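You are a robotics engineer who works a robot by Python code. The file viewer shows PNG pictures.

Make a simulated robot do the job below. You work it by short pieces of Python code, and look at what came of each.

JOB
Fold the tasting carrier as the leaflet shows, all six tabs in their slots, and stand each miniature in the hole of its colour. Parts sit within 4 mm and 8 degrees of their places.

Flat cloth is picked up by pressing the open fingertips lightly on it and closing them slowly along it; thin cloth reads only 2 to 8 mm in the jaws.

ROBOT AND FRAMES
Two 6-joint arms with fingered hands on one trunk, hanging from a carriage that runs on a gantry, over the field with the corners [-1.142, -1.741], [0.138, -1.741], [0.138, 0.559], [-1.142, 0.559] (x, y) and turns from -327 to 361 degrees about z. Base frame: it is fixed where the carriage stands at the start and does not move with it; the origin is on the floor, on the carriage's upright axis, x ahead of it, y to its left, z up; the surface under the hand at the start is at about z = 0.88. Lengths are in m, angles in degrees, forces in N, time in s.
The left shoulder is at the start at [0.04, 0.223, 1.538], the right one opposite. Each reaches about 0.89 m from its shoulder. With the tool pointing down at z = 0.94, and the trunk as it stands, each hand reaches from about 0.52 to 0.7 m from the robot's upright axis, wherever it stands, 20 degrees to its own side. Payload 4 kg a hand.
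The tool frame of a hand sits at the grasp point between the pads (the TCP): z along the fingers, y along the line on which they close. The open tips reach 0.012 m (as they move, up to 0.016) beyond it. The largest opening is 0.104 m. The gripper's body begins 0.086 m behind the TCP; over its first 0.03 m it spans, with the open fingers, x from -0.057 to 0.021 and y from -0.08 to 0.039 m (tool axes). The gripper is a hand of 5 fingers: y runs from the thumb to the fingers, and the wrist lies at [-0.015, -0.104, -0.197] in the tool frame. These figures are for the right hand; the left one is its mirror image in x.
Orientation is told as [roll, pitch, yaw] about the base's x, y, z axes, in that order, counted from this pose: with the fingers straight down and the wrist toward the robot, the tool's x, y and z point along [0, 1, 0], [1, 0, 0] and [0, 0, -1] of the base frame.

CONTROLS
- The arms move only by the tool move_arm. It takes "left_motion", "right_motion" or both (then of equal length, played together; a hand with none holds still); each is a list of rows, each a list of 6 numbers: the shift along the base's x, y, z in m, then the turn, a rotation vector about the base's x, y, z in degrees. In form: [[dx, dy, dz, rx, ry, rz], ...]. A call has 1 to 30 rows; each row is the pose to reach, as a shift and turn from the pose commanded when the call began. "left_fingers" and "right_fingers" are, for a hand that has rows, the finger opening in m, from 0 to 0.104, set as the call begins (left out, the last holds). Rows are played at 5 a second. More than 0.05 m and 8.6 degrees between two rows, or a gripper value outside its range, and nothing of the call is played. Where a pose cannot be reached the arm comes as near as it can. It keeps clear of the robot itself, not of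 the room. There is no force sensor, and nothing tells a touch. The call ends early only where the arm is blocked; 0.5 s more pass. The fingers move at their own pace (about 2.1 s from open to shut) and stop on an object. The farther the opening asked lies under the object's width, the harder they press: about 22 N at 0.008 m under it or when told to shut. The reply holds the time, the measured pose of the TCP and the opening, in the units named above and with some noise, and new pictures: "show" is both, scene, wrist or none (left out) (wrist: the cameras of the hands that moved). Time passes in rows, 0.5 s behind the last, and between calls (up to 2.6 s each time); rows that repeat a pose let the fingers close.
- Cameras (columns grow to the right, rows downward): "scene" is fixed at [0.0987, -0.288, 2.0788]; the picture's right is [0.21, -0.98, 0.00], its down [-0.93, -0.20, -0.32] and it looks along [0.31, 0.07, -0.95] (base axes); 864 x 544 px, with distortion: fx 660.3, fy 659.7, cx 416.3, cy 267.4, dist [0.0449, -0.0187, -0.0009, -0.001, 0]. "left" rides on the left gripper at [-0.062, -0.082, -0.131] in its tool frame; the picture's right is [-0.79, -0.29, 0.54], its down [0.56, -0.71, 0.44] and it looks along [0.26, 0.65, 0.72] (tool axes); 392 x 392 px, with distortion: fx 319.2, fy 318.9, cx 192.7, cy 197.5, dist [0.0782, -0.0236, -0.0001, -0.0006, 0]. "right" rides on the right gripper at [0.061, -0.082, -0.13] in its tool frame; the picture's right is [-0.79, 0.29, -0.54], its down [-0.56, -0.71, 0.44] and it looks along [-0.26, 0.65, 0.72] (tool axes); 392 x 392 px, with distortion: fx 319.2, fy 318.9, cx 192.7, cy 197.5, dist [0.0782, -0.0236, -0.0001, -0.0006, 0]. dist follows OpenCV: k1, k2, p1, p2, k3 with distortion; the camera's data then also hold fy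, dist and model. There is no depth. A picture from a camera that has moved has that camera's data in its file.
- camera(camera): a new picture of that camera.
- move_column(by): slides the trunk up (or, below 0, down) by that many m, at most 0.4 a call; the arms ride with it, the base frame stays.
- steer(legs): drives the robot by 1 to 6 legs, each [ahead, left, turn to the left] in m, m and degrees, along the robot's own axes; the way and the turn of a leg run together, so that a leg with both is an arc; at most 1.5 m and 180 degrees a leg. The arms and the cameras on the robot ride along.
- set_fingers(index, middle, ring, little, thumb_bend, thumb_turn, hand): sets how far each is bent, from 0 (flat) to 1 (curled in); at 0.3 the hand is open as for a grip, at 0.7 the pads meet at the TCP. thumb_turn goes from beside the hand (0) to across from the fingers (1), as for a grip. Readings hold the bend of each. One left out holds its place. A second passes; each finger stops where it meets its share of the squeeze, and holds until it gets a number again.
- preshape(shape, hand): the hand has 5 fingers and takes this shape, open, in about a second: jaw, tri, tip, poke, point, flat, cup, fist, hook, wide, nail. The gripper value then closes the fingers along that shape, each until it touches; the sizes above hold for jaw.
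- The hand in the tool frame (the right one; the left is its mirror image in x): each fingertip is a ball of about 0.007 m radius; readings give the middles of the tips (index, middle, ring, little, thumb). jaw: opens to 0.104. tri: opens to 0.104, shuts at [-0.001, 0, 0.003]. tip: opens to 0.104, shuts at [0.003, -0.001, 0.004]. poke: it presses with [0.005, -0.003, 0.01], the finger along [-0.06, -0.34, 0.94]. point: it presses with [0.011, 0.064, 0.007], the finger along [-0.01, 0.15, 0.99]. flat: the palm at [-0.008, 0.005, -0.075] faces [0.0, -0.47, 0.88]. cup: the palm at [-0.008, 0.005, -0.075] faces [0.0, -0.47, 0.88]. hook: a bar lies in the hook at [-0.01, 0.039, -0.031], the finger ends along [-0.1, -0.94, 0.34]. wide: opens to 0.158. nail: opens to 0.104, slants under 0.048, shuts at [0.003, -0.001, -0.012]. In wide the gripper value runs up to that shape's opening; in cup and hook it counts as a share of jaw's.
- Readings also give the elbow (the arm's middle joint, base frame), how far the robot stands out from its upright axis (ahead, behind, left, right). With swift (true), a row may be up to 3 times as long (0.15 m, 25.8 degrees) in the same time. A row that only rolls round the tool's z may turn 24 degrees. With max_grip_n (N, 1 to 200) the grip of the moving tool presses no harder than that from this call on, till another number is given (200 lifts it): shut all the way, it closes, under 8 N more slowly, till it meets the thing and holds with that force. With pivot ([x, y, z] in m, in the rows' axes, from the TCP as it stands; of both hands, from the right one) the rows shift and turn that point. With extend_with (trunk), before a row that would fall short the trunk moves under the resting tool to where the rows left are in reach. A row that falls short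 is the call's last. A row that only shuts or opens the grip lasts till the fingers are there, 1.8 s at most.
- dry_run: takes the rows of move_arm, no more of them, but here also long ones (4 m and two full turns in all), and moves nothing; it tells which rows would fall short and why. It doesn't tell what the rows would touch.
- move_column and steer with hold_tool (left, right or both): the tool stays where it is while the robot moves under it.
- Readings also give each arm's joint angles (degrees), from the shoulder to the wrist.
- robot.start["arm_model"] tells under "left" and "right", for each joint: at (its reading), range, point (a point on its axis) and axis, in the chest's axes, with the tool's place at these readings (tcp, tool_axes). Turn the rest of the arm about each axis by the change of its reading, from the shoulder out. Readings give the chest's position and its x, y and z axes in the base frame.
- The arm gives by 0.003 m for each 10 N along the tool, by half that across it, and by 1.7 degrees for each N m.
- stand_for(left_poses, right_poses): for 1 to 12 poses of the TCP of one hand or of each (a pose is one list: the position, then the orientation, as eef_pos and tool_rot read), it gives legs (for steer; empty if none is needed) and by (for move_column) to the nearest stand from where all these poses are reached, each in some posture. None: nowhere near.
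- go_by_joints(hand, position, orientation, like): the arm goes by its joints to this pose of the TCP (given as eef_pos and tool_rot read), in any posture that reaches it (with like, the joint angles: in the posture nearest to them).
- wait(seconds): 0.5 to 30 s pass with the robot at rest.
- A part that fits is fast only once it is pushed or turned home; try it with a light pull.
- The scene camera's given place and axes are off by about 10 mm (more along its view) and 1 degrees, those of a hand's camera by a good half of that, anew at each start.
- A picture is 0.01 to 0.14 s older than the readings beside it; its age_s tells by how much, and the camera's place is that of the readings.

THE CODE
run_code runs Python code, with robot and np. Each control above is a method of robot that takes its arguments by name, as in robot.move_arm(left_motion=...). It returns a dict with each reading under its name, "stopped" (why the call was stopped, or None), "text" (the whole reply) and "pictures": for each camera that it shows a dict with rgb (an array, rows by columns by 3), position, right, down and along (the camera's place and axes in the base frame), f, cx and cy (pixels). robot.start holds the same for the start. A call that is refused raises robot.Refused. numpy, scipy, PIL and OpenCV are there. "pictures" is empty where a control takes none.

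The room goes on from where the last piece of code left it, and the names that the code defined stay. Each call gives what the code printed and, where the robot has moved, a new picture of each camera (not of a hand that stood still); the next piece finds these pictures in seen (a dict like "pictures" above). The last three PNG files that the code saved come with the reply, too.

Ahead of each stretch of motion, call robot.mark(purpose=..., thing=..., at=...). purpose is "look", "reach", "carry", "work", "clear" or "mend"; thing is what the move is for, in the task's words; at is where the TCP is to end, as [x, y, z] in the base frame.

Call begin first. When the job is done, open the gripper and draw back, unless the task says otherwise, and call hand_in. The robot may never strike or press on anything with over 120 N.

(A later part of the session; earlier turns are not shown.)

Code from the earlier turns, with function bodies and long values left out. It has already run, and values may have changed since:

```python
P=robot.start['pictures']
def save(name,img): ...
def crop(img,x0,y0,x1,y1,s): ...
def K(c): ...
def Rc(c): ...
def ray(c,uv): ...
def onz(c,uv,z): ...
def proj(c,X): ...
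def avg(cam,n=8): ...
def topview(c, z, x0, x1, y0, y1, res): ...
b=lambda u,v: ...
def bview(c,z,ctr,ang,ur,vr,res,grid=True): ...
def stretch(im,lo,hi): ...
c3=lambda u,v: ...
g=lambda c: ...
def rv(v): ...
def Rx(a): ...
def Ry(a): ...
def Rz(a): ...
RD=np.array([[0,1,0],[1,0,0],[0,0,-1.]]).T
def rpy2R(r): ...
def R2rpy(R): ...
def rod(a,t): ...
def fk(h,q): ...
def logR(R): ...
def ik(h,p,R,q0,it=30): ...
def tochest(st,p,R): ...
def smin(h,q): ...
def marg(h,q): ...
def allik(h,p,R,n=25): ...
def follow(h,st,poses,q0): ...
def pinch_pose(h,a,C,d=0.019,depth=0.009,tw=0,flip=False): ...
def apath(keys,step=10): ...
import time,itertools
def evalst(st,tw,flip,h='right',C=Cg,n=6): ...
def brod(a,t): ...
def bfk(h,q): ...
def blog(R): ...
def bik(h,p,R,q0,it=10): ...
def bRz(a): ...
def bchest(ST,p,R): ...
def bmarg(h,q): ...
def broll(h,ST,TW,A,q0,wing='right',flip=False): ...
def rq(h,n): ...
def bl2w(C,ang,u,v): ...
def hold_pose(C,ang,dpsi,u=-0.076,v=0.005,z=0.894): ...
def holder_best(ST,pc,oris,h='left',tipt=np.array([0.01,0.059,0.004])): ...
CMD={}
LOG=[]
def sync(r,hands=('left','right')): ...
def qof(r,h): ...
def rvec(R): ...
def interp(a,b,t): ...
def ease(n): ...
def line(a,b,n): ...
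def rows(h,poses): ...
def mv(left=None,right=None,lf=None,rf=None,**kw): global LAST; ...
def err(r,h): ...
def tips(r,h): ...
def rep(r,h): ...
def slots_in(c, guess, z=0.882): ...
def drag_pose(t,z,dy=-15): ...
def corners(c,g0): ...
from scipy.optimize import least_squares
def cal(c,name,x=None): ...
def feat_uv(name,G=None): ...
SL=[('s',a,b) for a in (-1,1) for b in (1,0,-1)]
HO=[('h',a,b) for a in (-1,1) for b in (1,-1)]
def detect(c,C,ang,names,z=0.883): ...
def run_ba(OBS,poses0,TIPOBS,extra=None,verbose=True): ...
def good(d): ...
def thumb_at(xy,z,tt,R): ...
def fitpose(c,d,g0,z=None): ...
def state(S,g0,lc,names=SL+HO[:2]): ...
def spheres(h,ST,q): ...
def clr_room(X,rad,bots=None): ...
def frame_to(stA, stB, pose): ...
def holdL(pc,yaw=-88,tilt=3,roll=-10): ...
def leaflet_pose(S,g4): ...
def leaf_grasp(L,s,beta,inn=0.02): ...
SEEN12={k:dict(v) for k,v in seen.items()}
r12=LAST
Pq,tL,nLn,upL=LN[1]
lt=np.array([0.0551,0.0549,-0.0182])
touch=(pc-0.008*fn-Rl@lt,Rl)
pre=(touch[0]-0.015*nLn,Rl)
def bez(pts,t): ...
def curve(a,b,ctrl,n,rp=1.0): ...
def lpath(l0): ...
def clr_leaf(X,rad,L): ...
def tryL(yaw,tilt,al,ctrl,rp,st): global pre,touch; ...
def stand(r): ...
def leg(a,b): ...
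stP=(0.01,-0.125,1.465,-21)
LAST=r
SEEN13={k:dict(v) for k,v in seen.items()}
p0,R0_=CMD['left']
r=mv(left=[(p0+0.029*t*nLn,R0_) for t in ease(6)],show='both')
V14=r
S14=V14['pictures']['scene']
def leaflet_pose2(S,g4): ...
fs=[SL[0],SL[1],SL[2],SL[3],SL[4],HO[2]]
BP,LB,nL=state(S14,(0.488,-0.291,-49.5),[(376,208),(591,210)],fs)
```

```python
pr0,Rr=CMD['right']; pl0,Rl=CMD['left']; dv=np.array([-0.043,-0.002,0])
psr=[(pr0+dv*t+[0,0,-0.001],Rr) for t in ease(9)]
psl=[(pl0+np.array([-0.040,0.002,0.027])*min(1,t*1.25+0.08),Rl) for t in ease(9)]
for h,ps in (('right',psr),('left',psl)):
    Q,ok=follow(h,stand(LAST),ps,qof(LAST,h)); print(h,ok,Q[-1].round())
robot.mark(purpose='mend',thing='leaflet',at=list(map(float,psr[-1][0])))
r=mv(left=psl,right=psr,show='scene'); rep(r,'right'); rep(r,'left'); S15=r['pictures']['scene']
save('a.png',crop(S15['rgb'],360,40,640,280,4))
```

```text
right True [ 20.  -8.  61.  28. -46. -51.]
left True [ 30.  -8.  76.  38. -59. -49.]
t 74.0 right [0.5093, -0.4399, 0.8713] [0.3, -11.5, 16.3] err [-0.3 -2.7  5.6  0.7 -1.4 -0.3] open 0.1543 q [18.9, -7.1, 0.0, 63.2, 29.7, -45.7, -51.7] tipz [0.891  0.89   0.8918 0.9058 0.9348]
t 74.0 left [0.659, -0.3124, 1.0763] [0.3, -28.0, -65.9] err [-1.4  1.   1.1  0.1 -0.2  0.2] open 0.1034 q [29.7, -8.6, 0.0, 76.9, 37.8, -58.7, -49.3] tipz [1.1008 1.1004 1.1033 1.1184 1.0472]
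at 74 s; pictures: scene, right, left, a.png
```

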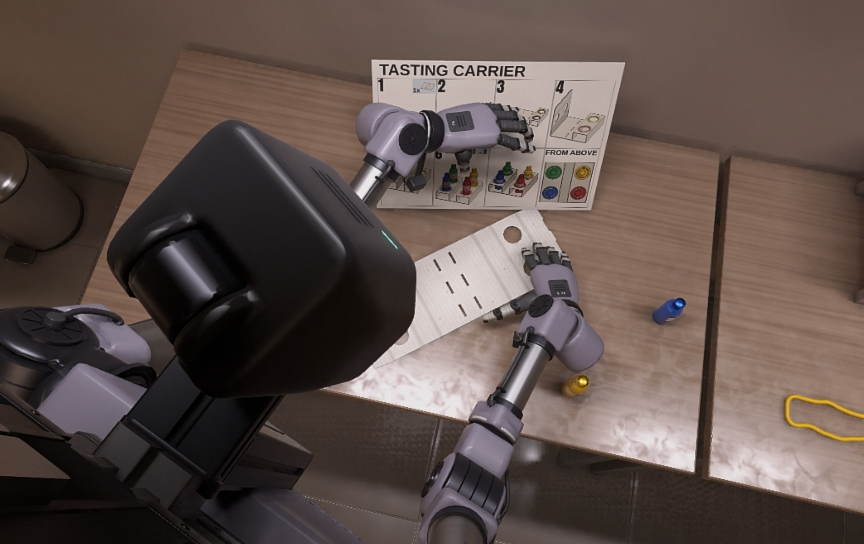

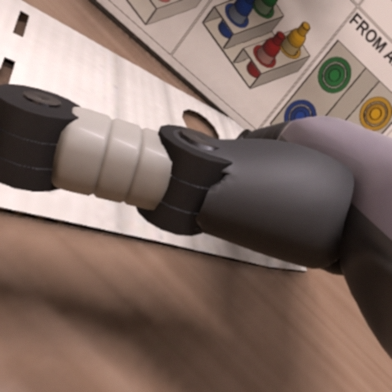

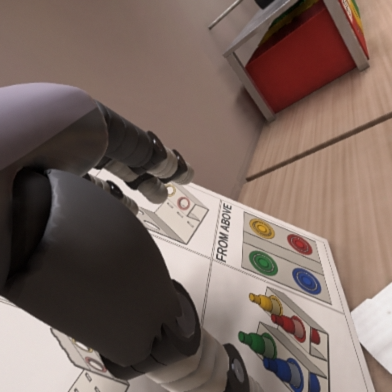

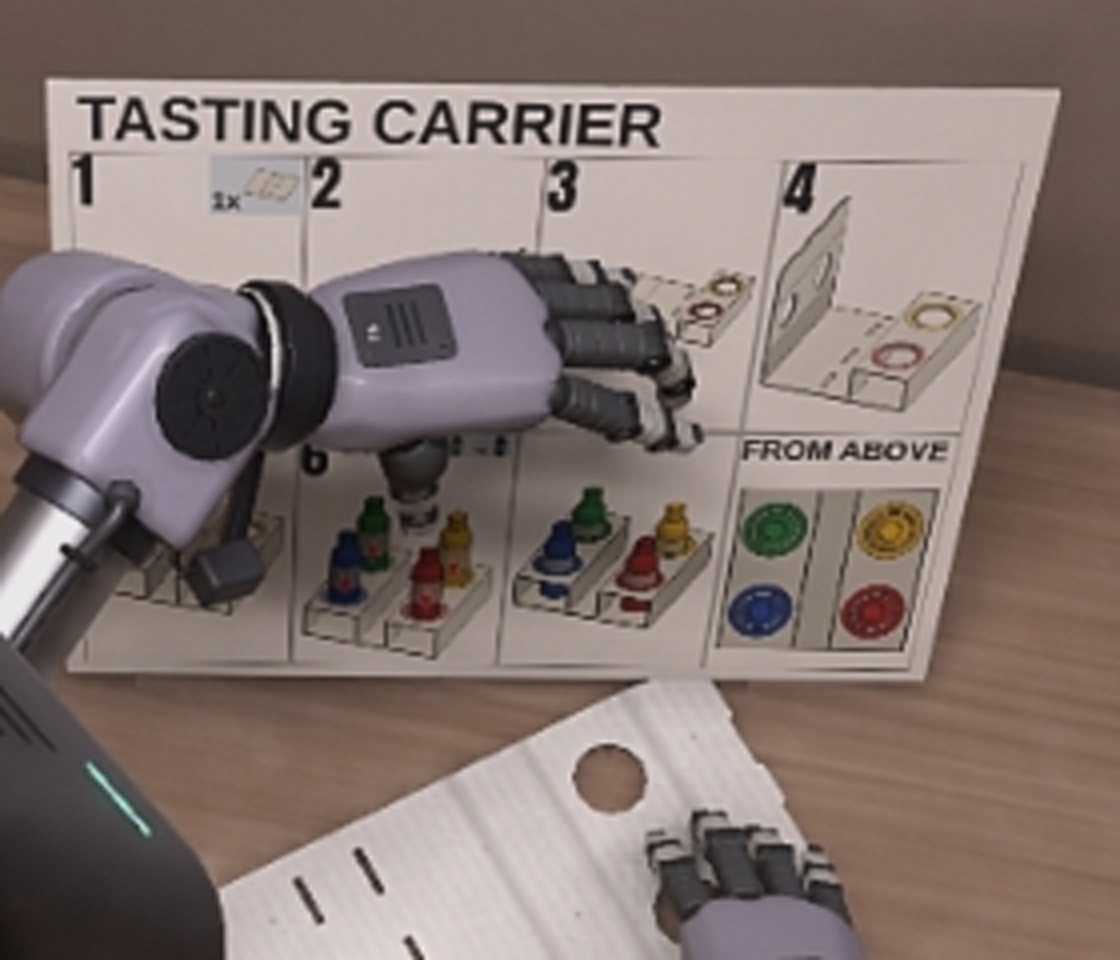

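```python
r15=LAST; st=stand(r15); print(st)
BP,LB,nL=state(S15,BP,[(376,208),(591,210)],fs); t2=np.array([nL[1],-nL[0]])
LN=leaflet_pose(S15,[(376,208),(591,210),(372,59),(625,62)]); Pq,tL,nLn,upL=LN[1]; fn=nLn*np.cos(np.radians(30.1))-np.array([0,0,1])*np.sin(np.radians(30.1))
mid=LB[0,:2]+0.308*t2-0.019*nL
for dz in (0,-0.04):
  s2_=(st[0],st[1],st[2]+dz,st[3])
  for yaw,pit in ((13,0),(13,-6),(0,-4),(25,-4)):
    q,ok=ik('right',*tochest(s2_,*thumb_at(mid,0.881,[-0.01,0.05,0.0045],Rz(yaw)@Ry(pit)@RD)),qof(r15,'right')); print(dz,yaw,pit,ok,q.round(),round(smin('right',q),3))
  Rl=CMD['left'][1]; pc=Pq[0]+tL*0.27+upL*0.265; p=pc-0.008*fn-Rl@lt+0.024*nLn+[0,0,0.011]
  q,ok=ik('left',*tochest(s2_,p,Rl),qof(r15,'left')); print('  L',ok,q.round(),round(smin('left',q),3))
```

```text
(0.0089, -0.1232, 1.4644, np.float64(-21.4311672762332))
6 [  0.4877  -0.2919 -49.7504] 0.2 leaflet off [27. -1.] corner in 7.3 along 310.3 rel ang -28.0
0 13 0 False [ 52. -14.   7.  13. -28. -35.] 0.01
0 13 -6 False [ 51. -13.   8.  27. -23. -48.] 0.012
0 0 -4 True [ 42. -17.  20.  -7. -23.  -9.] 0.023
0 25 -4 False [ 50. -10.  15.  30. -36. -59.] 0.001
  L True [ 49.  -4.  46.  49. -50. -60.] 0.052
-0.04 13 0 True [ 42. -15.  35.   7. -45. -31.] 0.051
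-0.04 13 -6 True [ 37. -14.  42.  13. -42. -36.] 0.064
-0.04 0 -4 False [ 35. -17.  42.  -7. -38. -12.] 0.067
-0.04 25 -4 True [ 46. -11.  28.  26. -45. -54.] 0.027
  L True [ 48.  -4.  54.  44. -55. -52.] 0.069
at 74 s; pictures: none, as the robot has not moved
```

```python
HF=bl2w(BP,BP[2],0.1435,0.0383); it_=[0.0116,0.070,-0.0027]
Rp=Rz(20)@Ry(-8)@Rx(-8)@RD
up_=thumb_at(HF,0.901,it_,Rp); dn_=thumb_at(HF,0.8815,it_,Rp); a=CMD['right']; a=(a[0]+[0,0,0.015],a[1])
ps=[a]+[interp(a,up_,t) for t in (0.3,0.7,1)]+[interp(up_,dn_,0.65),dn_]
dv=np.array([-0.050,-0.002,0]); ps2=[(dn_[0]+dv*t,Rp) for t in ease(9)]
Q,ok=follow('right',stand(LAST),ps+ps2,qof(LAST,'right')); print(ok,Q[[5,-1]].round(),Q[:,1].min()); assert ok
robot.mark(purpose='mend',thing='tasting carrier',at=list(map(float,ps2[-1][0])))
r=mv(right=ps); rep(r,'right'); print(r['right_fingertips'],tips(r,'right')[0],HF)
r=mv(right=ps2,show='scene'); rep(r,'right'); print(r['right_fingertips']); S16=r['pictures']['scene']
```

```text
True [[ 25. -14.  53.  15. -38. -51.]
 [ 14. -13.  68.  15. -45. -52.]] -14.21696282230334
t 75.2 right [0.5403, -0.4208, 0.8943] [-6.3, -9.7, 19.1] err [-8.4 -9.3 23.6  2.2 -1.  -0.6] open 0.1542 q [21.5, -12.5, 0.0, 61.8, 17.6, -44.2, -50.2] tipz [0.9092 0.9127 0.9162 0.9333 0.9475]
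[[0.0133, 0.074, -0.0039], [-0.0098, 0.0824, -0.0035], [-0.0328, 0.0757, -0.0057], [-0.0561, 0.0605, -0.0232], [0.1037, -0.0496, -0.0743]] [ 0.6044 -0.3842  0.9092] [ 0.6096 -0.3767]
t 75.5 right [0.5404, -0.4205, 0.8944] [-6.2, -9.7, 19.0] err [41.7 -7.  23.7  2.2 -1.  -0.7] open 0.1542 q [21.5, -12.5, 0.0, 61.8, 17.7, -44.1, -50.2] tipz [0.9093 0.9128 0.9162 0.9333 0.9478]
[[0.0133, 0.074, -0.0039], [-0.0098, 0.0824, -0.0035], [-0.0328, 0.0757, -0.0057], [-0.0561, 0.0605, -0.0232], [0.1037, -0.0496, -0.0743]]
at 76 s; pictures: scene, right
```

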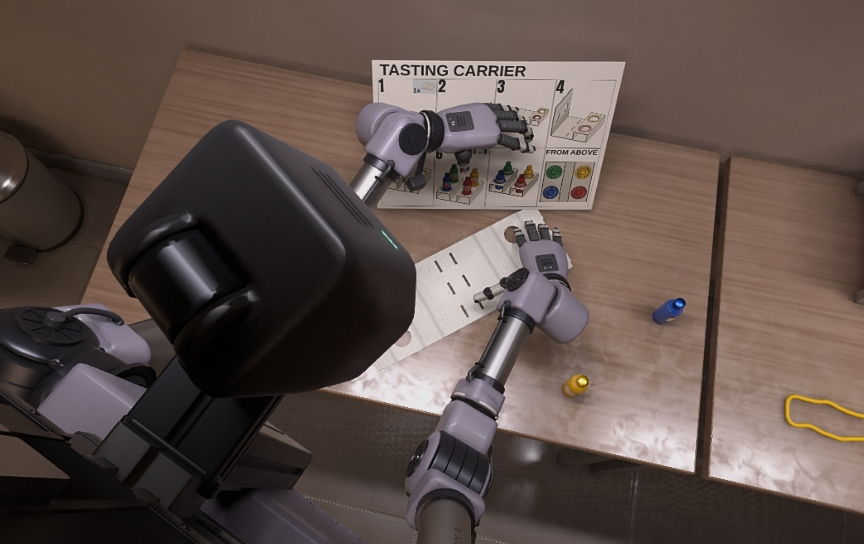

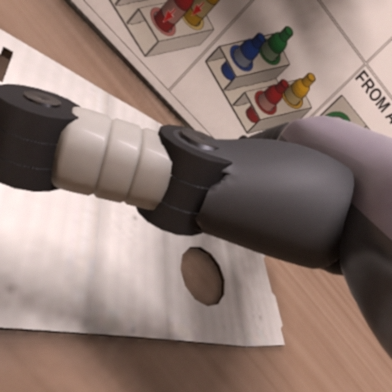

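```python
print([k for k in LOG[-2].keys()]); print(LOG[-2]['text'][:400]); print('....',LOG[-2]['text'][-500:]); print('-----'); print(LOG[-1]['text'][-500:])
for yaw,roll in ((35,-8),(45,-8),(40,-5)):
    Rp=Rz(yaw)@Ry(-8)@Rx(roll)@RD; dn_=thumb_at(HF,0.8815,it_,Rp)
    Q,ok=follow('right',stand(LAST),[dn_,(dn_[0]+dv,Rp)],qof(LAST,'right')); print(yaw,ok,Q.round())
```

```text
['stopped', 'text', 'time', 'left_eef_pos', 'left_tool_rot', 'left_opening', 'left_shape', 'left_bend', 'left_fingertips', 'left_joint angles', 'left_elbow', 'right_eef_pos', 'right_tool_rot', 'right_opening', 'right_shape', 'right_bend', 'right_fingertips', 'right_joint angles', 'right_elbow', 'right hand out of reach, approached as far as the arm can', "right joints allow a turn about the tool's z of", 'trunk travel left (down, up)', 'robot x, y, heading', 'stands out', 'chest position', 'chest axes', 'pictures']
time: 75.2
left_eef_pos: [0.6586, -0.3124, 1.0761]
left_tool_rot: [0.3, -28.0, -65.9]
left_opening: 0.1034
left_shape: jaw
left_bend: [0.3, 0.3, 0.3, 0.3, 0.3, 0.98]
left_fingertips: [[-0.0112, 0.0585, 0.0033], [0.0108, 0.0586, 0.0039], [0.0312, 0.0584, 0.0006], [0.0551, 0.0549, -0.0182], [0.0003, -0.058, 0.0021]]
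left_joint angles: [29.7, -8.6, 0.0, 76.9, 37.7, -58.7, -49.3]
left_elbow: [0.289, -
.... ow: [0.1333, -0.3308, 1.1626]
right hand out of reach, approached as far as the arm can: row 4 (row 4: the arm would meet the robot's body; short by 0.009 m and 2.0 degrees)
right joints allow a turn about the tool's z of: [0.0, -50.0]
trunk travel left (down, up): [-0.638, 0.162]
robot x, y, heading: [0.0071, -0.1218, -21.6]
stands out: [0.752, 0.094, 0.286, 0.289]
chest position: [0.0096, -0.1219, 1.466]
chest axes: [[0.9308, -0.3654, -0.0001], [0.3654, 0.9308, -0.0001], [0.0001, 0.0001, 1.0]]
-----
0.2]
right_elbow: [0.1333, -0.3308, 1.1626]
right hand out of reach, approached as far as the arm can: row 1 (row 1: the arm would meet the robot's body; short by 0.003 m and 0.0 degrees)
right joints allow a turn about the tool's z of: [0.0, -50.0]
trunk travel left (down, up): [-0.638, 0.162]
robot x, y, heading: [0.0071, -0.1217, -21.6]
stands out: [0.752, 0.094, 0.286, 0.289]
chest position: [0.0097, -0.1218, 1.466]
chest axes: [[0.9309, -0.3654, 0.0], [0.3654, 0.9309, 0.0], [0.0, 0.0, 1.0]]
35 True [[ 35.  -8.  39.  34. -45. -74.]
 [ 22.  -7.  60.  31. -53. -70.]]
45 False []
40 False []
at 76 s; pictures: none, as the robot has not moved
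```

```python
class Short(Exception): pass
def mv(left=None,right=None,lf=None,rf=None,**kw):
    global LAST
    a=dict(kw)
    if left: a['left_motion']=rows('left',left)
    if right: a['right_motion']=rows('right',right)
    if lf is not None: a['left_fingers']=lf
    if rf is not None: a['right_fingers']=rf
    r=robot.move_arm(**a); LAST=r; LOG.append(r)
    if left: CMD['left']=left[-1]
    if right: CMD['right']=right[-1]
    bad=[k+': '+str(r[k]) for k in r if 'out of reach' in k]
    if r['stopped'] or bad:
        print('STOPPED',r['stopped'],bad); sync(r,[h for h,p in (('left',left),('right',right)) if p])
        for h in ('left','right'): rep(r,h)
        raise Short()
    return r
sync(LAST,('right',))
Rp=Rz(32)@Ry(-8)@Rx(-8)@RD
up_=thumb_at(HF,0.899,it_,Rp); dn_=thumb_at(HF,0.8825,it_,Rp); a=CMD['right']
ps=[interp(a,up_,t) for t in (0.45,1)]+[interp(up_,dn_,0.65),dn_]
ps2=[(dn_[0]+dv*t,Rp) for t in ease(9)]
Q,ok=follow('right',stand(LAST),ps+ps2,qof(LAST,'right')); print(ok,Q[[3,-1]].round(),Q[:,1].min()); assert ok
r=mv(right=ps); rep(r,'right'); print(r['right_fingertips'],tips(r,'right')[0],HF)
r=mv(right=ps2,show='scene'); rep(r,'right'); print(r['right_fingertips']); S16=r['pictures']['scene']
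```

```text
True [[ 32.  -9.  44.  31. -44. -69.]
 [ 20.  -8.  63.  29. -51. -67.]] -11.065515476807295
t 79.4 right [0.5585, -0.4229, 0.872] [-8.1, -8.6, 32.0] err [ 1.2  0.5  0.3  0.2 -0.6 -0. ] open 0.1543 q [31.7, -9.4, 0.0, 44.3, 31.0, -44.2, -69.6] tipz [0.8858 0.8887 0.8935 0.9116 0.9229]
[[0.0131, 0.074, -0.0047], [-0.009, 0.0844, -0.0029], [-0.0328, 0.0757, -0.0057], [-0.0561, 0.0605, -0.0232], [0.1037, -0.0496, -0.0743]] [ 0.613  -0.3728  0.8858] [ 0.6096 -0.3767]
t 81.7 right [0.5099, -0.4243, 0.8733] [-8.1, -8.5, 31.8] err [ 2.6  1.1  1.6  0.2 -0.5 -0.2] open 0.1536 q [20.1, -8.7, 0.0, 63.0, 28.6, -51.3, -66.7] tipz [0.8863 0.8891 0.8946 0.9128 0.9243]
[[0.0133, 0.073, -0.0041], [-0.0102, 0.0826, -0.0022], [-0.0328, 0.0757, -0.0057], [-0.0561, 0.0605, -0.0232], [0.1037, -0.0496, -0.0743]]
at 82 s; pictures: scene, right
```

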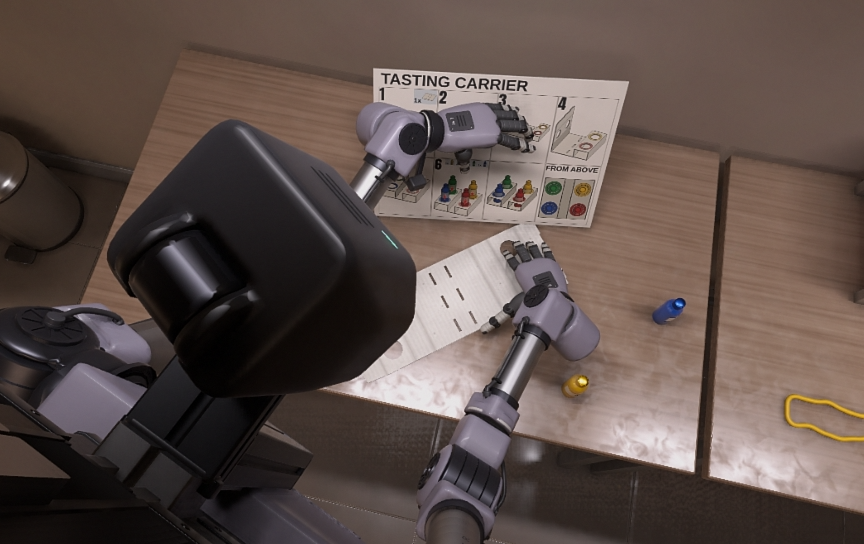

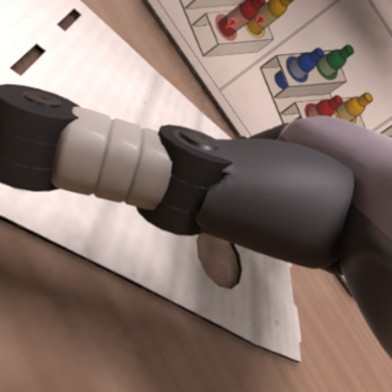

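```python
BP,LB,nL=state(S16,(0.455,-0.29,-51),[(376,216),(590,227)],SL); t2=np.array([nL[1],-nL[0]])
LN=leaflet_pose(S16,[(376,216),(590,227),(373,68),(629,81)]); Pq,tL,nLn,upL=LN[1]; fn=nLn*np.cos(np.radians(30.1))-np.array([0,0,1])*np.sin(np.radians(30.1)); print(LN[0],LN[2])
print('left tips to face',(tips(LAST,'left')-Pq[0])@fn,(tips(LAST,'left')-Pq[0])@upL,(tips(LAST,'left')-Pq[0])@tL)
mid=bl2w(BP,BP[2],0.197,0.051); print('depth',(mid-LB[0,:2])@nL)
for yaw,pit in ((22,-2),(28,-2)):
    q,ok=ik('right',*tochest(stand(LAST),*thumb_at(mid,0.879,[-0.01,0.048,0.0045],Rz(yaw)@Ry(pit)@RD)),qof(LAST,'right')); print(yaw,pit,ok,q.round(),round(smin('right',q),3))
```

```text
6 [  0.4579  -0.2889 -50.5686] 0.3 leaflet off [ 0. -5.] corner in 8.5 along 303.8 rel ang -30.0
[ 0.6231 -0.3138  0.883   9.5455 29.2946  0.4202  0.3055] 0.7969544766710897
left tips to face [-0.0759 -0.0573 -0.042  -0.0323 -0.0619] [0.209  0.2191 0.2311 0.254  0.155 ] [0.269  0.2638 0.257  0.2394 0.166 ]
depth -0.016664316259099015
22 -2 True [ 41. -11.  30.  22. -42. -51.] 0.034
28 -2 False [ 52.  -9.  10.  34. -37. -66.] 0.012
at 82 s; pictures: none, as the robot has not moved
```

```python
S16b=seen['scene']
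for S in (S16,S16b):
    print(corners(S,[(376,216),(590,227),(373,68),(629,81)]).round(1).tolist()); print(leaflet_pose2(S,[(376,216),(590,227),(373,68),(629,81)]))
save('a.png',crop(S16b['rgb'],350,50,650,290,4))
```

```text
[[375.5, 215.1999969482422], [589.2000122070312, 227.3000030517578], [372.70001220703125, 67.69999694824219], [628.7000122070312, 81.0]]
(array([ 0.6243, -0.3144,  0.8812,  9.214 , 30.3342, -0.408 ]), np.float64(0.77))
[[375.5, 215.1999969482422], [589.2000122070312, 227.3000030517578], [372.70001220703125, 67.69999694824219], [628.7000122070312, 81.0]]
(array([ 0.6243, -0.3143,  0.8812,  9.2178, 30.3447, -0.3954]), np.float64(0.78))
at 82 s; pictures: a.png
```

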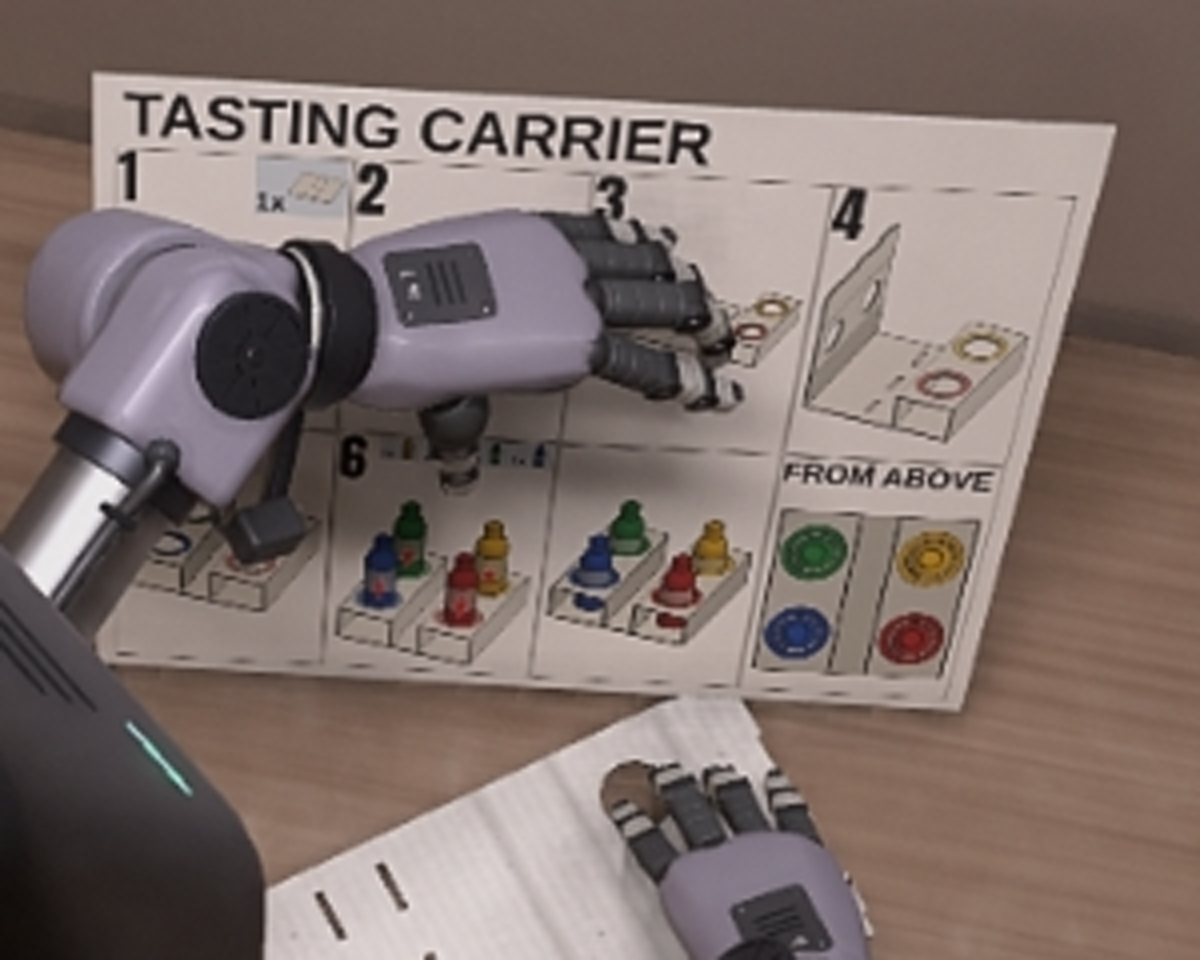

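```python
def leaflet3(S,g3):
    c=cal(S,'scene'); uv=corners(S,g3)
    def pts(x):
        R=Rz(x[2])@Ry(x[3]); t=R@[0,-1,0]; up=R@[0,0,1]; b=np.array([x[0],x[1],0.8826])
        return np.array([b-t*.2112,b+t*.2112,b-t*.2112+up*.3029,b+t*.2112+up*.3029]),t,np.array([-t[1],t[0],0]),up
    s=least_squares(lambda x:(proj(c,pts(x)[0][1:])-uv).ravel(),[0.65,-0.32,12,30],x_scale=[.001,.001,.3,.3]); return s.x,pts(s.x),np.abs(s.fun).max()
LN=leaflet3(S16b,[(590,227),(373,68),(629,81)]); print(LN[0],LN[2]); Pq,tL,nLn,upL=LN[1]; fn=np.cross(upL,tL); fn*=np.sign(fn[0])
cn=np.r_[bl2w(BP,BP[2],0.211,0.072),0.8826]-Pq[0]; print('corner',cn@nLn,cn@tL)
mid=bl2w(BP,BP[2],0.196,0.048); Rp=Rz(23)@Ry(-4)@RD; mt=[-0.01,0.049,0.0045]
robot.mark(purpose='mend',thing='tasting carrier',at=list(map(float,thumb_at(mid,0.885,mt,Rp)[0])))
p0,R0_=CMD['right']; r=mv(right=[(p0+[0,0,0.012],R0_),(p0+[0,0,0.026],R0_)])
r=robot.set_fingers(index=0.37,middle=0.38,ring=0.37,hand='right'); LAST=r; print(r['right_fingertips'])
up_=thumb_at(mid,0.903,mt,Rp); dn_=thumb_at(mid-0.005*nLn[:2],0.8795,mt,Rp); a=CMD['right']
psr=[interp(a,up_,t) for t in ease(5)]+[interp(up_,dn_,0.45),interp(up_,dn_,0.8),dn_]
Rl=CMD['left'][1]; pc=Pq[0]+tL*0.268+upL*0.262; touch=(pc-0.009*fn-Rl@lt,Rl); psl=line(CMD['left'],touch,8)
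for h,ps in (('right',psr),('left',psl+[(touch[0]+0.024*nLn+[0,0,0.011],Rl)])):
    Q,ok=follow(h,stand(LAST),ps,qof(LAST,h)); print(h,ok,Q[-1].round(),Q[:,1].min().round(1)); assert ok and Q[:,1].min()>-12
r=mv(left=psl,right=psr,show='both'); rep(r,'right'); rep(r,'left'); print(r['right_fingertips'],(tips(r,'right')-Pq[0])@nLn); V17=r
save('a.png',crop(r['pictures']['scene']['rgb'],490,190,610,270,8))
```

```text
[ 0.6234 -0.3132  9.4202 30.2454] 0.30168733151344895
corner 0.008516654759319738 0.3068545497081098
[[0.0106, 0.0595, 0.003], [-0.0099, 0.0541, 0.0053], [-0.0297, 0.0506, 0.0001], [-0.0561, 0.0605, -0.0232], [0.1037, -0.0496, -0.0743]]
right True [ 37. -10.  37.  25. -45. -54.] -10.9
left True [ 42.  -7.  58.  43. -53. -54.] -8.5
t 86.7 right [0.5745, -0.4202, 0.8913] [-0.3, -6.6, 23.4] err [ 9.2  0.5 10.7  0.7 -2.5  0.4] open 0.1481 q [35.7, -10.3, 0.0, 40.9, 26.4, -45.4, -54.7] tipz [0.8951 0.8924 0.8972 0.9216 0.9589]
t 86.7 left [0.6883, -0.3342, 1.0729] [0.3, -28.0, -65.9] err [-0.4  0.6  1.3  0.1 -0.2  0.2] open 0.1034 q [36.5, -8.5, 0.0, 65.0, 39.8, -54.1, -52.2] tipz [1.0974 1.097  1.0999 1.115  1.0438]
[[0.0106, 0.0595, 0.003], [-0.0106, 0.0471, 0.0044], [-0.0297, 0.0506, 0.0001], [-0.0561, 0.0605, -0.0232], [0.1037, -0.0496, -0.0743]] [-0.0106 -0.0173 -0.0098  0.0034 -0.147 ]
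at 87 s; pictures: scene, right, left, a.png
```

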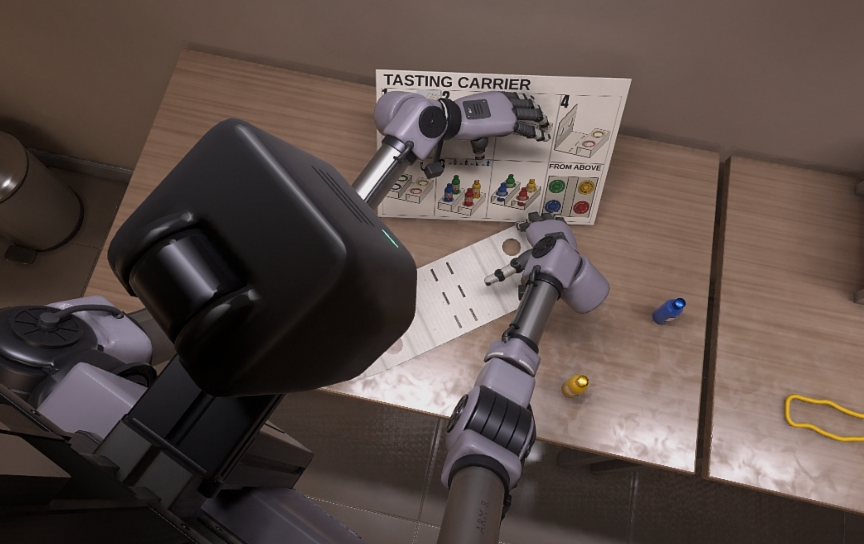

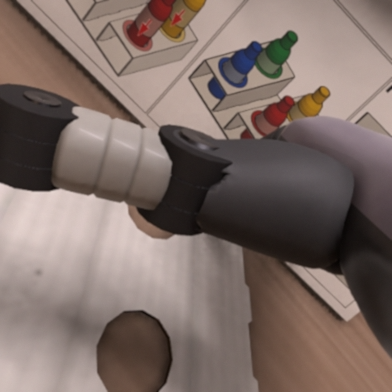

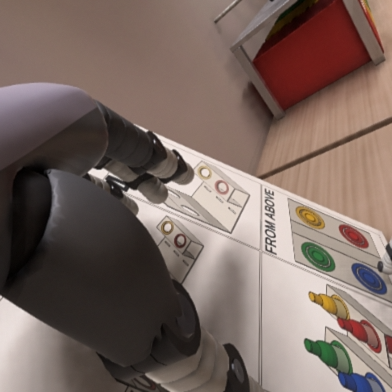

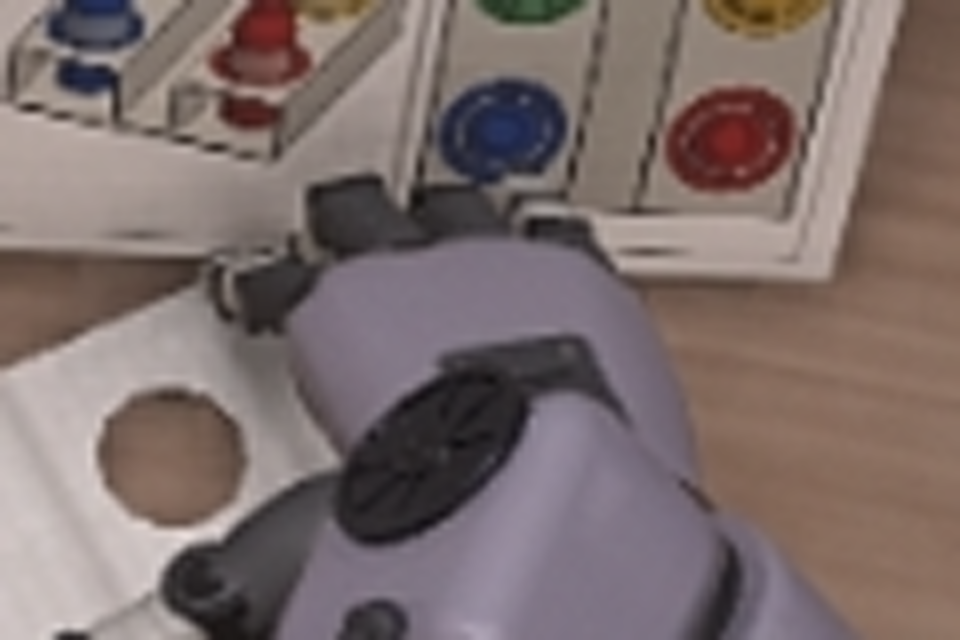

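```python
S17=V17['pictures']['scene']
LN=leaflet3(S17,[(594,224),(376,69),(631,78)]); print(LN[0],LN[2]); Pq,tL,nLn,upL=LN[1]; fn=np.cross(upL,tL); fn*=np.sign(fn[0])
print('right tips to face',(tips(LAST,'right')-Pq[0])@fn); gl=(tips(LAST,'left')[3]-Pq[0])@fn; print('left little',gl,(tips(LAST,'left')[3]-Pq[0])@upL)
def bstate(S,g0,L,names=SL):
    Sc=cal(S,'scene'); d=good(detect(Sc,g0[:2],g0[2],names)); bp,e=fitpose(Sc,d,g0); cn=np.r_[bl2w(bp,bp[2],0.211,0.072),0.8826]-L[1][0][0]
    print(len(d),bp,round(e,1),'corner in',(cn@L[1][2]*1000).round(1),'along',(cn@L[1][1]*1000).round(1),'leaflet off',((L[0][:2]-[0.6234,-0.310])*1000).round(),'lean',L[0][3].round(1)); return bp
BP=bstate(S17,(0.461,-0.294,-50),LN,SL+[HO[2]])
p0,Rl=CMD['left']; gap=max(0,-gl-0.008)/0.866; dv=(gap+0.022)*nLn+[0,0,0.011]
robot.mark(purpose='mend',thing='leaflet',at=list(map(float,p0+dv)))
r=mv(left=[(p0+dv*t,Rl) for t in ease(6)],show='both'); rep(r,'left'); rep(r,'right'); print(r['left_fingertips'],r['right_fingertips']); V18=r
save('a.png',crop(r['pictures']['scene']['rgb'],490,190,610,270,8))
```

```text
[ 0.6271 -0.3201 10.4413 29.9533] 0.1893522045650684
right tips to face [-0.0187 -0.0235 -0.0196 -0.0207 -0.1676]
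left little -0.011683406583751768 0.2614913752797659
6 [  0.4649  -0.2898 -51.9935] 0.2 corner in 7.4 along 305.7 leaflet off [  4. -10.] lean 30.0
t 88.4 left [0.7093, -0.3332, 1.0823] [1.0, -28.2, -67.1] err [-5.2 -3.1 -0.3  0.2 -0.9 -0.6] open 0.1035 q [41.1, -6.5, 0.0, 59.1, 43.4, -53.5, -55.0] tipz [1.1069 1.1067 1.1098 1.1245 1.053 ]
t 88.4 right [0.5746, -0.4202, 0.8901] [-0.6, -6.4, 23.0] err [ 9.3  0.5  9.5  0.4 -2.4 -0.1] open 0.1481 q [36.2, -10.3, 0.0, 39.7, 26.3, -44.6, -54.7] tipz [0.8936 0.894  0.896  0.9205 0.9573]
[[-0.0112, 0.0585, 0.0033], [0.0108, 0.0586, 0.0039], [0.0312, 0.0584, 0.0006], [0.0556, 0.0542, -0.0178], [0.0003, -0.058, 0.0021]] [[0.0106, 0.0595, 0.003], [-0.0099, 0.0571, 0.0026], [-0.0297, 0.0506, 0.0001], [-0.0561, 0.0605, -0.0232], [0.1037, -0.0496, -0.0743]]
at 88 s; pictures: scene, left, a.png
```

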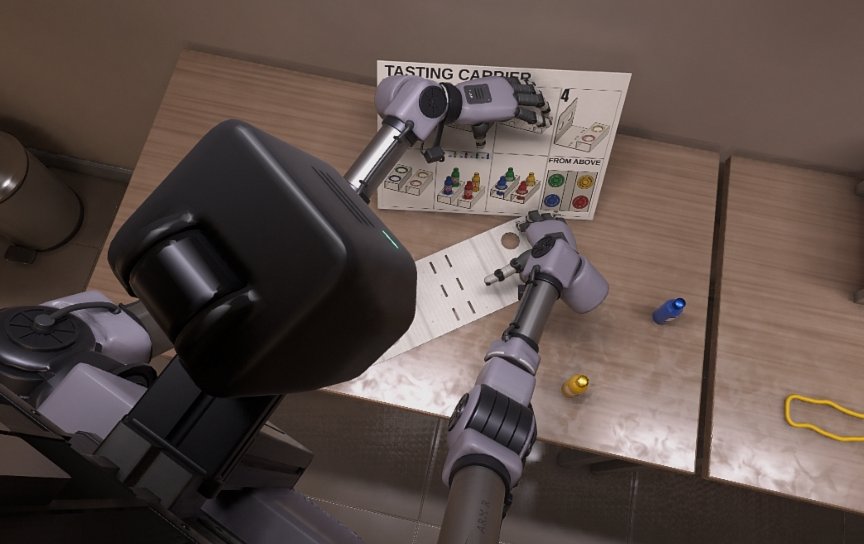

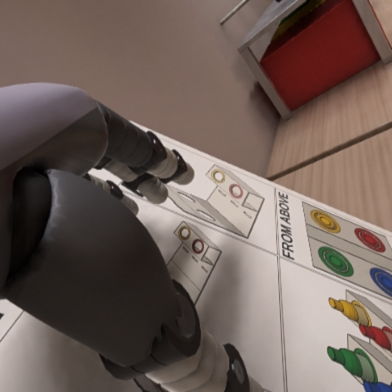

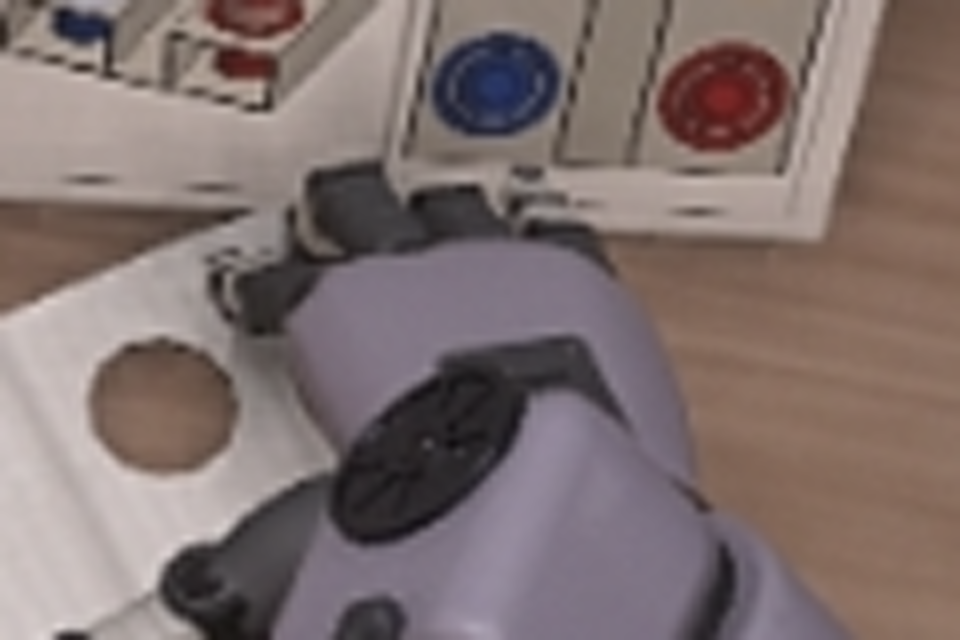

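```python
S18=V18['pictures']['scene']
LN=leaflet3(S18,[(593,220),(377,60),(632,73)]); print(LN[0],LN[2])
BP=bstate(S18,(0.477,-0.284,-53),LN,SL+[HO[2]])
S18b=seen['scene']; LN2=leaflet3(S18b,[(593,220),(377,60),(632,73)]); BP=bstate(S18b,BP,LN2,SL+[HO[2]])
save('a.png',crop(seen['left']['rgb'],190,90,392,290,5))
save('b.png',crop(S18b['rgb'],340,40,700,260,4))
```

```text
[ 0.6405 -0.3158  9.4702 30.0737] 0.1729241244380546
6 [  0.4784  -0.2836 -52.7417] 0.4 corner in 7.5 along 305.9 leaflet off [17. -6.] lean 30.1
6 [  0.4784  -0.2836 -52.7473] 0.3 corner in 7.5 along 305.9 leaflet off [17. -6.] lean 30.1
at 88 s; pictures: a.png, b.png
```

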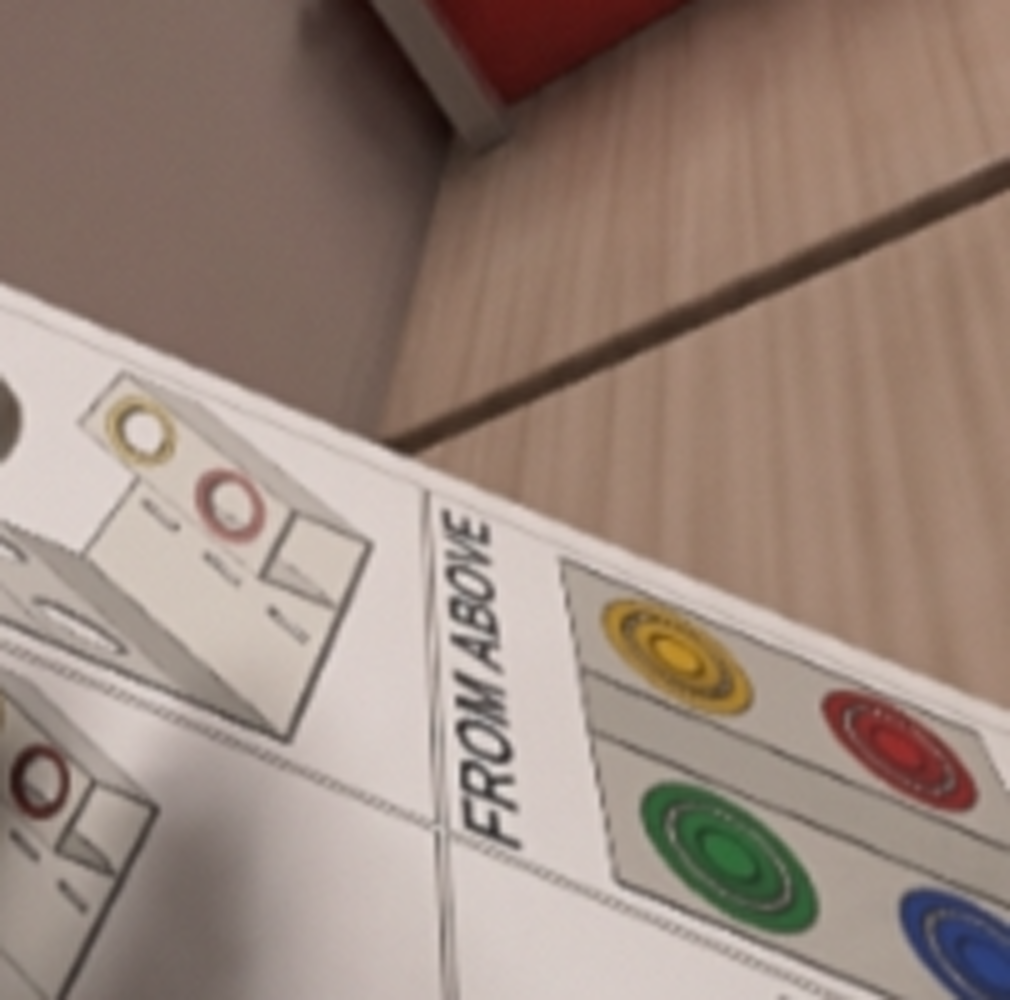

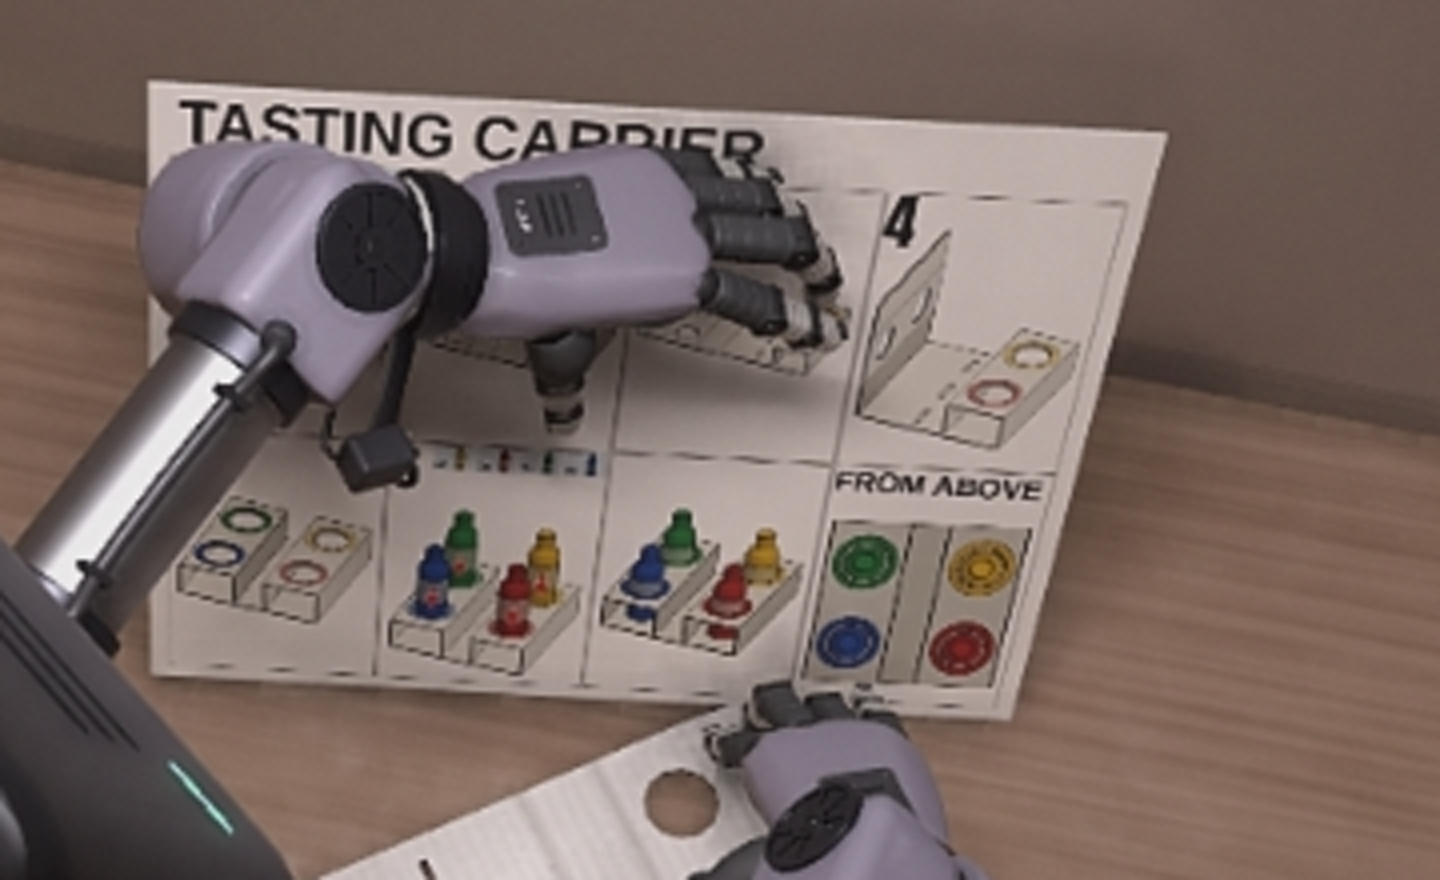

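```python
S0c=cal(P['scene'],'scene')
print(onz(S0c,[(60,166),(120,180)],0.0),onz(S0c,[(60,153),(120,167)],0.08)); print(onz(S0c,[(650,135),(780,158),(250,57)],0.88))
save('a.png',np.hstack([crop(stretch(P['scene']['rgb'],20,170),20,0,300,200,3),crop(stretch(P['scene']['rgb'],20,170),600,0,864,200,3)]))
r18=LAST; st=stand(r18); Pq,tL,nLn,upL=LN2[1]
def hook_pose(lean,al,R,s=0.281,back=0.013,tip=np.array([-0.0112,0.0585,0.0033])):
    a=np.radians(lean); up=nLn*np.sin(a)+np.array([0,0,np.cos(a)]); f=nLn*np.cos(a)-np.array([0,0,np.sin(a)])
    return Pq[0]+tL*al+up*s+f*back-R@tip,R
for al,yaw,tilt in itertools.product((0.27,0.30),(-40,-55),(10,25)):
    R=Rz(yaw)@Ry(-tilt)@RD; p0=hook_pose(30,al,R,back=0.02)
    Q,ok=follow('left',st,[(p0[0]+[0,0,0.04],R),p0]+[hook_pose(l,al,R) for l in (22,15,8)],qof(r18,'left')); print(al,yaw,tilt,ok,p0[0].round(3),Q[[0,1,-1]].round().tolist() if len(Q)>1 else '')
```

```text
[[0.882  1.1234 0.    ]
 [0.8783 0.9081 0.    ]] [[0.8971 1.0875 0.08  ]
 [0.8935 0.879  0.08  ]]
[[ 0.8899 -0.6147  0.88  ]
 [ 0.8943 -0.8756  0.88  ]
 [ 0.8849  0.2393  0.88  ]]
0.27 -40 10 False [ 0.768 -0.302  1.109] [[54.0, -12.0, 49.0, 2.0, -57.0, -12.0], [53.0, -11.0, 43.0, 3.0, -51.0, -13.0], [46.0, -15.0, 61.0, -2.0, -61.0, -12.0]]
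0.27 -40 25 False [ 0.771 -0.304  1.094] [[44.0, -11.0, 60.0, 8.0, -44.0, -18.0], [43.0, -10.0, 54.0, 10.0, -37.0, -20.0], [36.0, -15.0, 69.0, 4.0, -45.0, -18.0]]
0.27 -55 10 True [ 0.782 -0.294  1.109] [[62.0, -6.0, 37.0, 21.0, -58.0, -34.0], [64.0, -6.0, 26.0, 24.0, -50.0, -38.0], [41.0, -16.0, 75.0, 8.0, -75.0, -27.0]]
0.27 -55 25 True [ 0.784 -0.297  1.094] [[51.0, -4.0, 51.0, 34.0, -50.0, -41.0], [52.0, -4.0, 43.0, 38.0, -44.0, -47.0], [32.0, -14.0, 82.0, 19.0, -61.0, -33.0]]
0.3 -40 10 False [ 0.773 -0.331  1.109] [[60.0, -13.0, 37.0, 1.0, -51.0, -10.0], [60.0, -13.0, 29.0, 2.0, -43.0, -11.0], [50.0, -17.0, 52.0, -4.0, -56.0, -9.0]]
0.3 -40 25 False [ 0.776 -0.334  1.094] [[48.0, -13.0, 51.0, 6.0, -39.0, -16.0], [48.0, -12.0, 44.0, 8.0, -32.0, -18.0], [40.0, -16.0, 61.0, 1.0, -41.0, -16.0]]
0.3 -55 10 False [ 0.787 -0.323  1.109] 
0.3 -55 25 True [ 0.789 -0.326  1.094] [[56.0, -6.0, 41.0, 34.0, -45.0, -43.0], [60.0, -5.0, 27.0, 42.0, -37.0, -53.0], [35.0, -16.0, 76.0, 17.0, -58.0, -33.0]]
at 88 s; pictures: a.png
```

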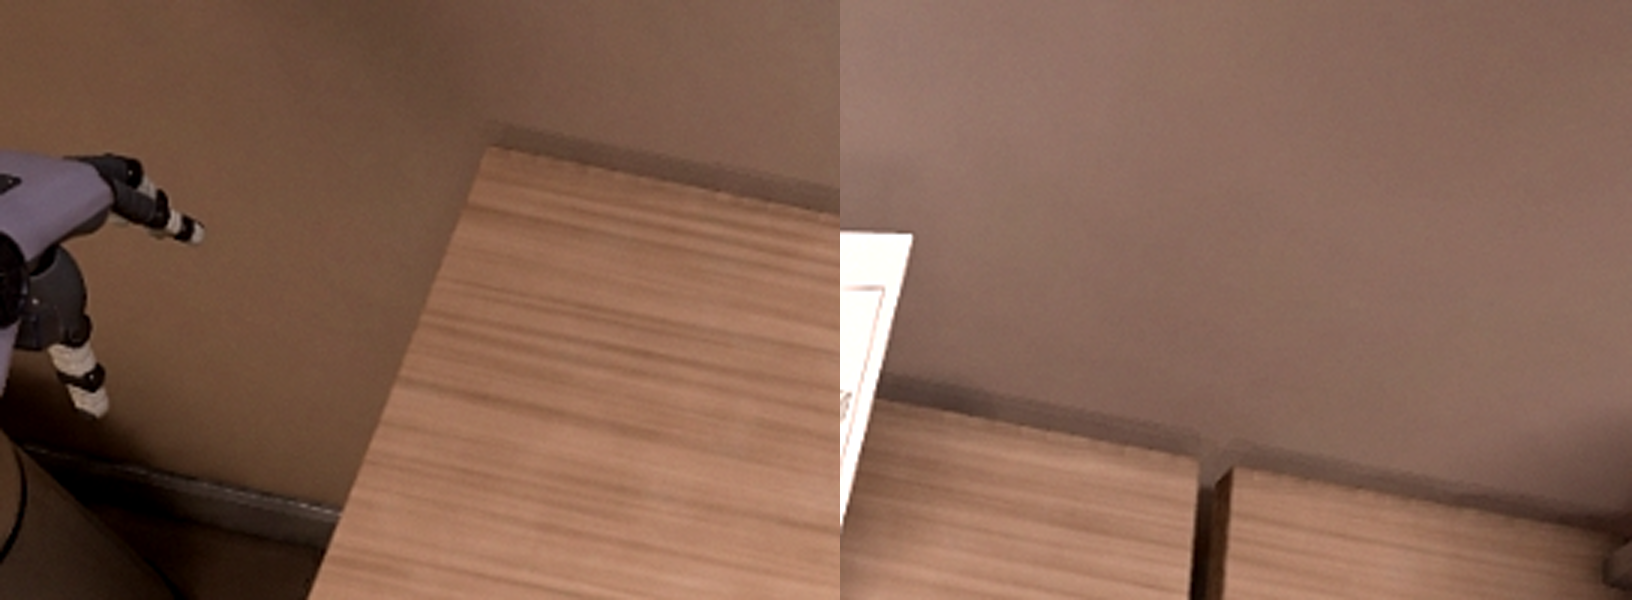

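```python
def Rh(y): return Rz(y)@Ry(-22)@RD
al=0.275
h0=hook_pose(30,al,Rh(-47),s=0.283,back=0.025); hup=(h0[0]+[0,0,0.050],h0[1]); a=CMD['left']
ps=curve(a,hup,[a[0]+[-0.03,0,0.03],a[0]+[-0.02,0.01,0.085]],9)+[interp(hup,h0,0.55),h0]
pull=[hook_pose(l,al,Rh(-47-25*(30-l)/21),s=0.283,back=0.011) for l in (30,27,24,21,18,15,12,9)]
Q,ok=follow('left',st,ps+pull,qof(r18,'left')); print(ok); print(Q.round())
TT=np.array([p+np.array(r18['left_fingertips'])[:4]@R.T for p,R in ps]); print(clr_leaf(TT,0.008,LN2).round(3),TT[...,0].max())
X,rad=spheres('left',np.tile(st,(len(ps),1)),Q[:len(ps)]); print(clr_leaf(X[:,:-1],rad[:-1],LN2).round(3))
d=robot.dry_run(left_motion=rows('left',ps+pull)); print(d['text'])
```

```text
True
[[ 40.  -7.  62.  40. -54. -50.]
 [ 38.  -9.  67.  35. -55. -46.]
 [ 37. -10.  71.  30. -57. -41.]
 [ 37. -11.  73.  25. -58. -37.]
 [ 38. -12.  74.  22. -58. -33.]
 [ 40. -11.  71.  19. -57. -30.]
 [ 43. -10.  67.  18. -55. -28.]
 [ 47.  -9.  60.  18. -52. -27.]
 [ 50.  -8.  54.  18. -49. -27.]
 [ 50.  -8.  50.  20. -45. -29.]
 [ 50.  -8.  46.  22. -41. -31.]
 [ 47.  -9.  52.  19. -45. -29.]
 [ 46.  -8.  56.  22. -49. -33.]
 [ 45.  -8.  59.  25. -53. -36.]
 [ 45.  -7.  62.  28. -57. -38.]
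 [ 44.  -7.  64.  31. -60. -41.]
 [ 44.  -6.  65.  33. -64. -43.]
 [ 44.  -6.  67.  36. -67. -45.]
 [ 44.  -6.  68.  38. -70. -47.]]
[0.004 0.013 0.021 0.026 0.029 0.023 0.02  0.018 0.015 0.005 0.016] 0.8526164390730988
[ 0.034  0.045  0.055  0.061  0.063  0.059  0.052  0.044  0.039  0.011 -0.011]
every row is in reach
left fingertips at the last pose, as now bent (base frame): [[0.704, -0.369, 1.161], [0.725, -0.364, 1.161], [0.744, -0.356, 1.164], [0.764, -0.339, 1.18], [0.681, -0.262, 1.118]]
at 91 s; pictures: scene
```

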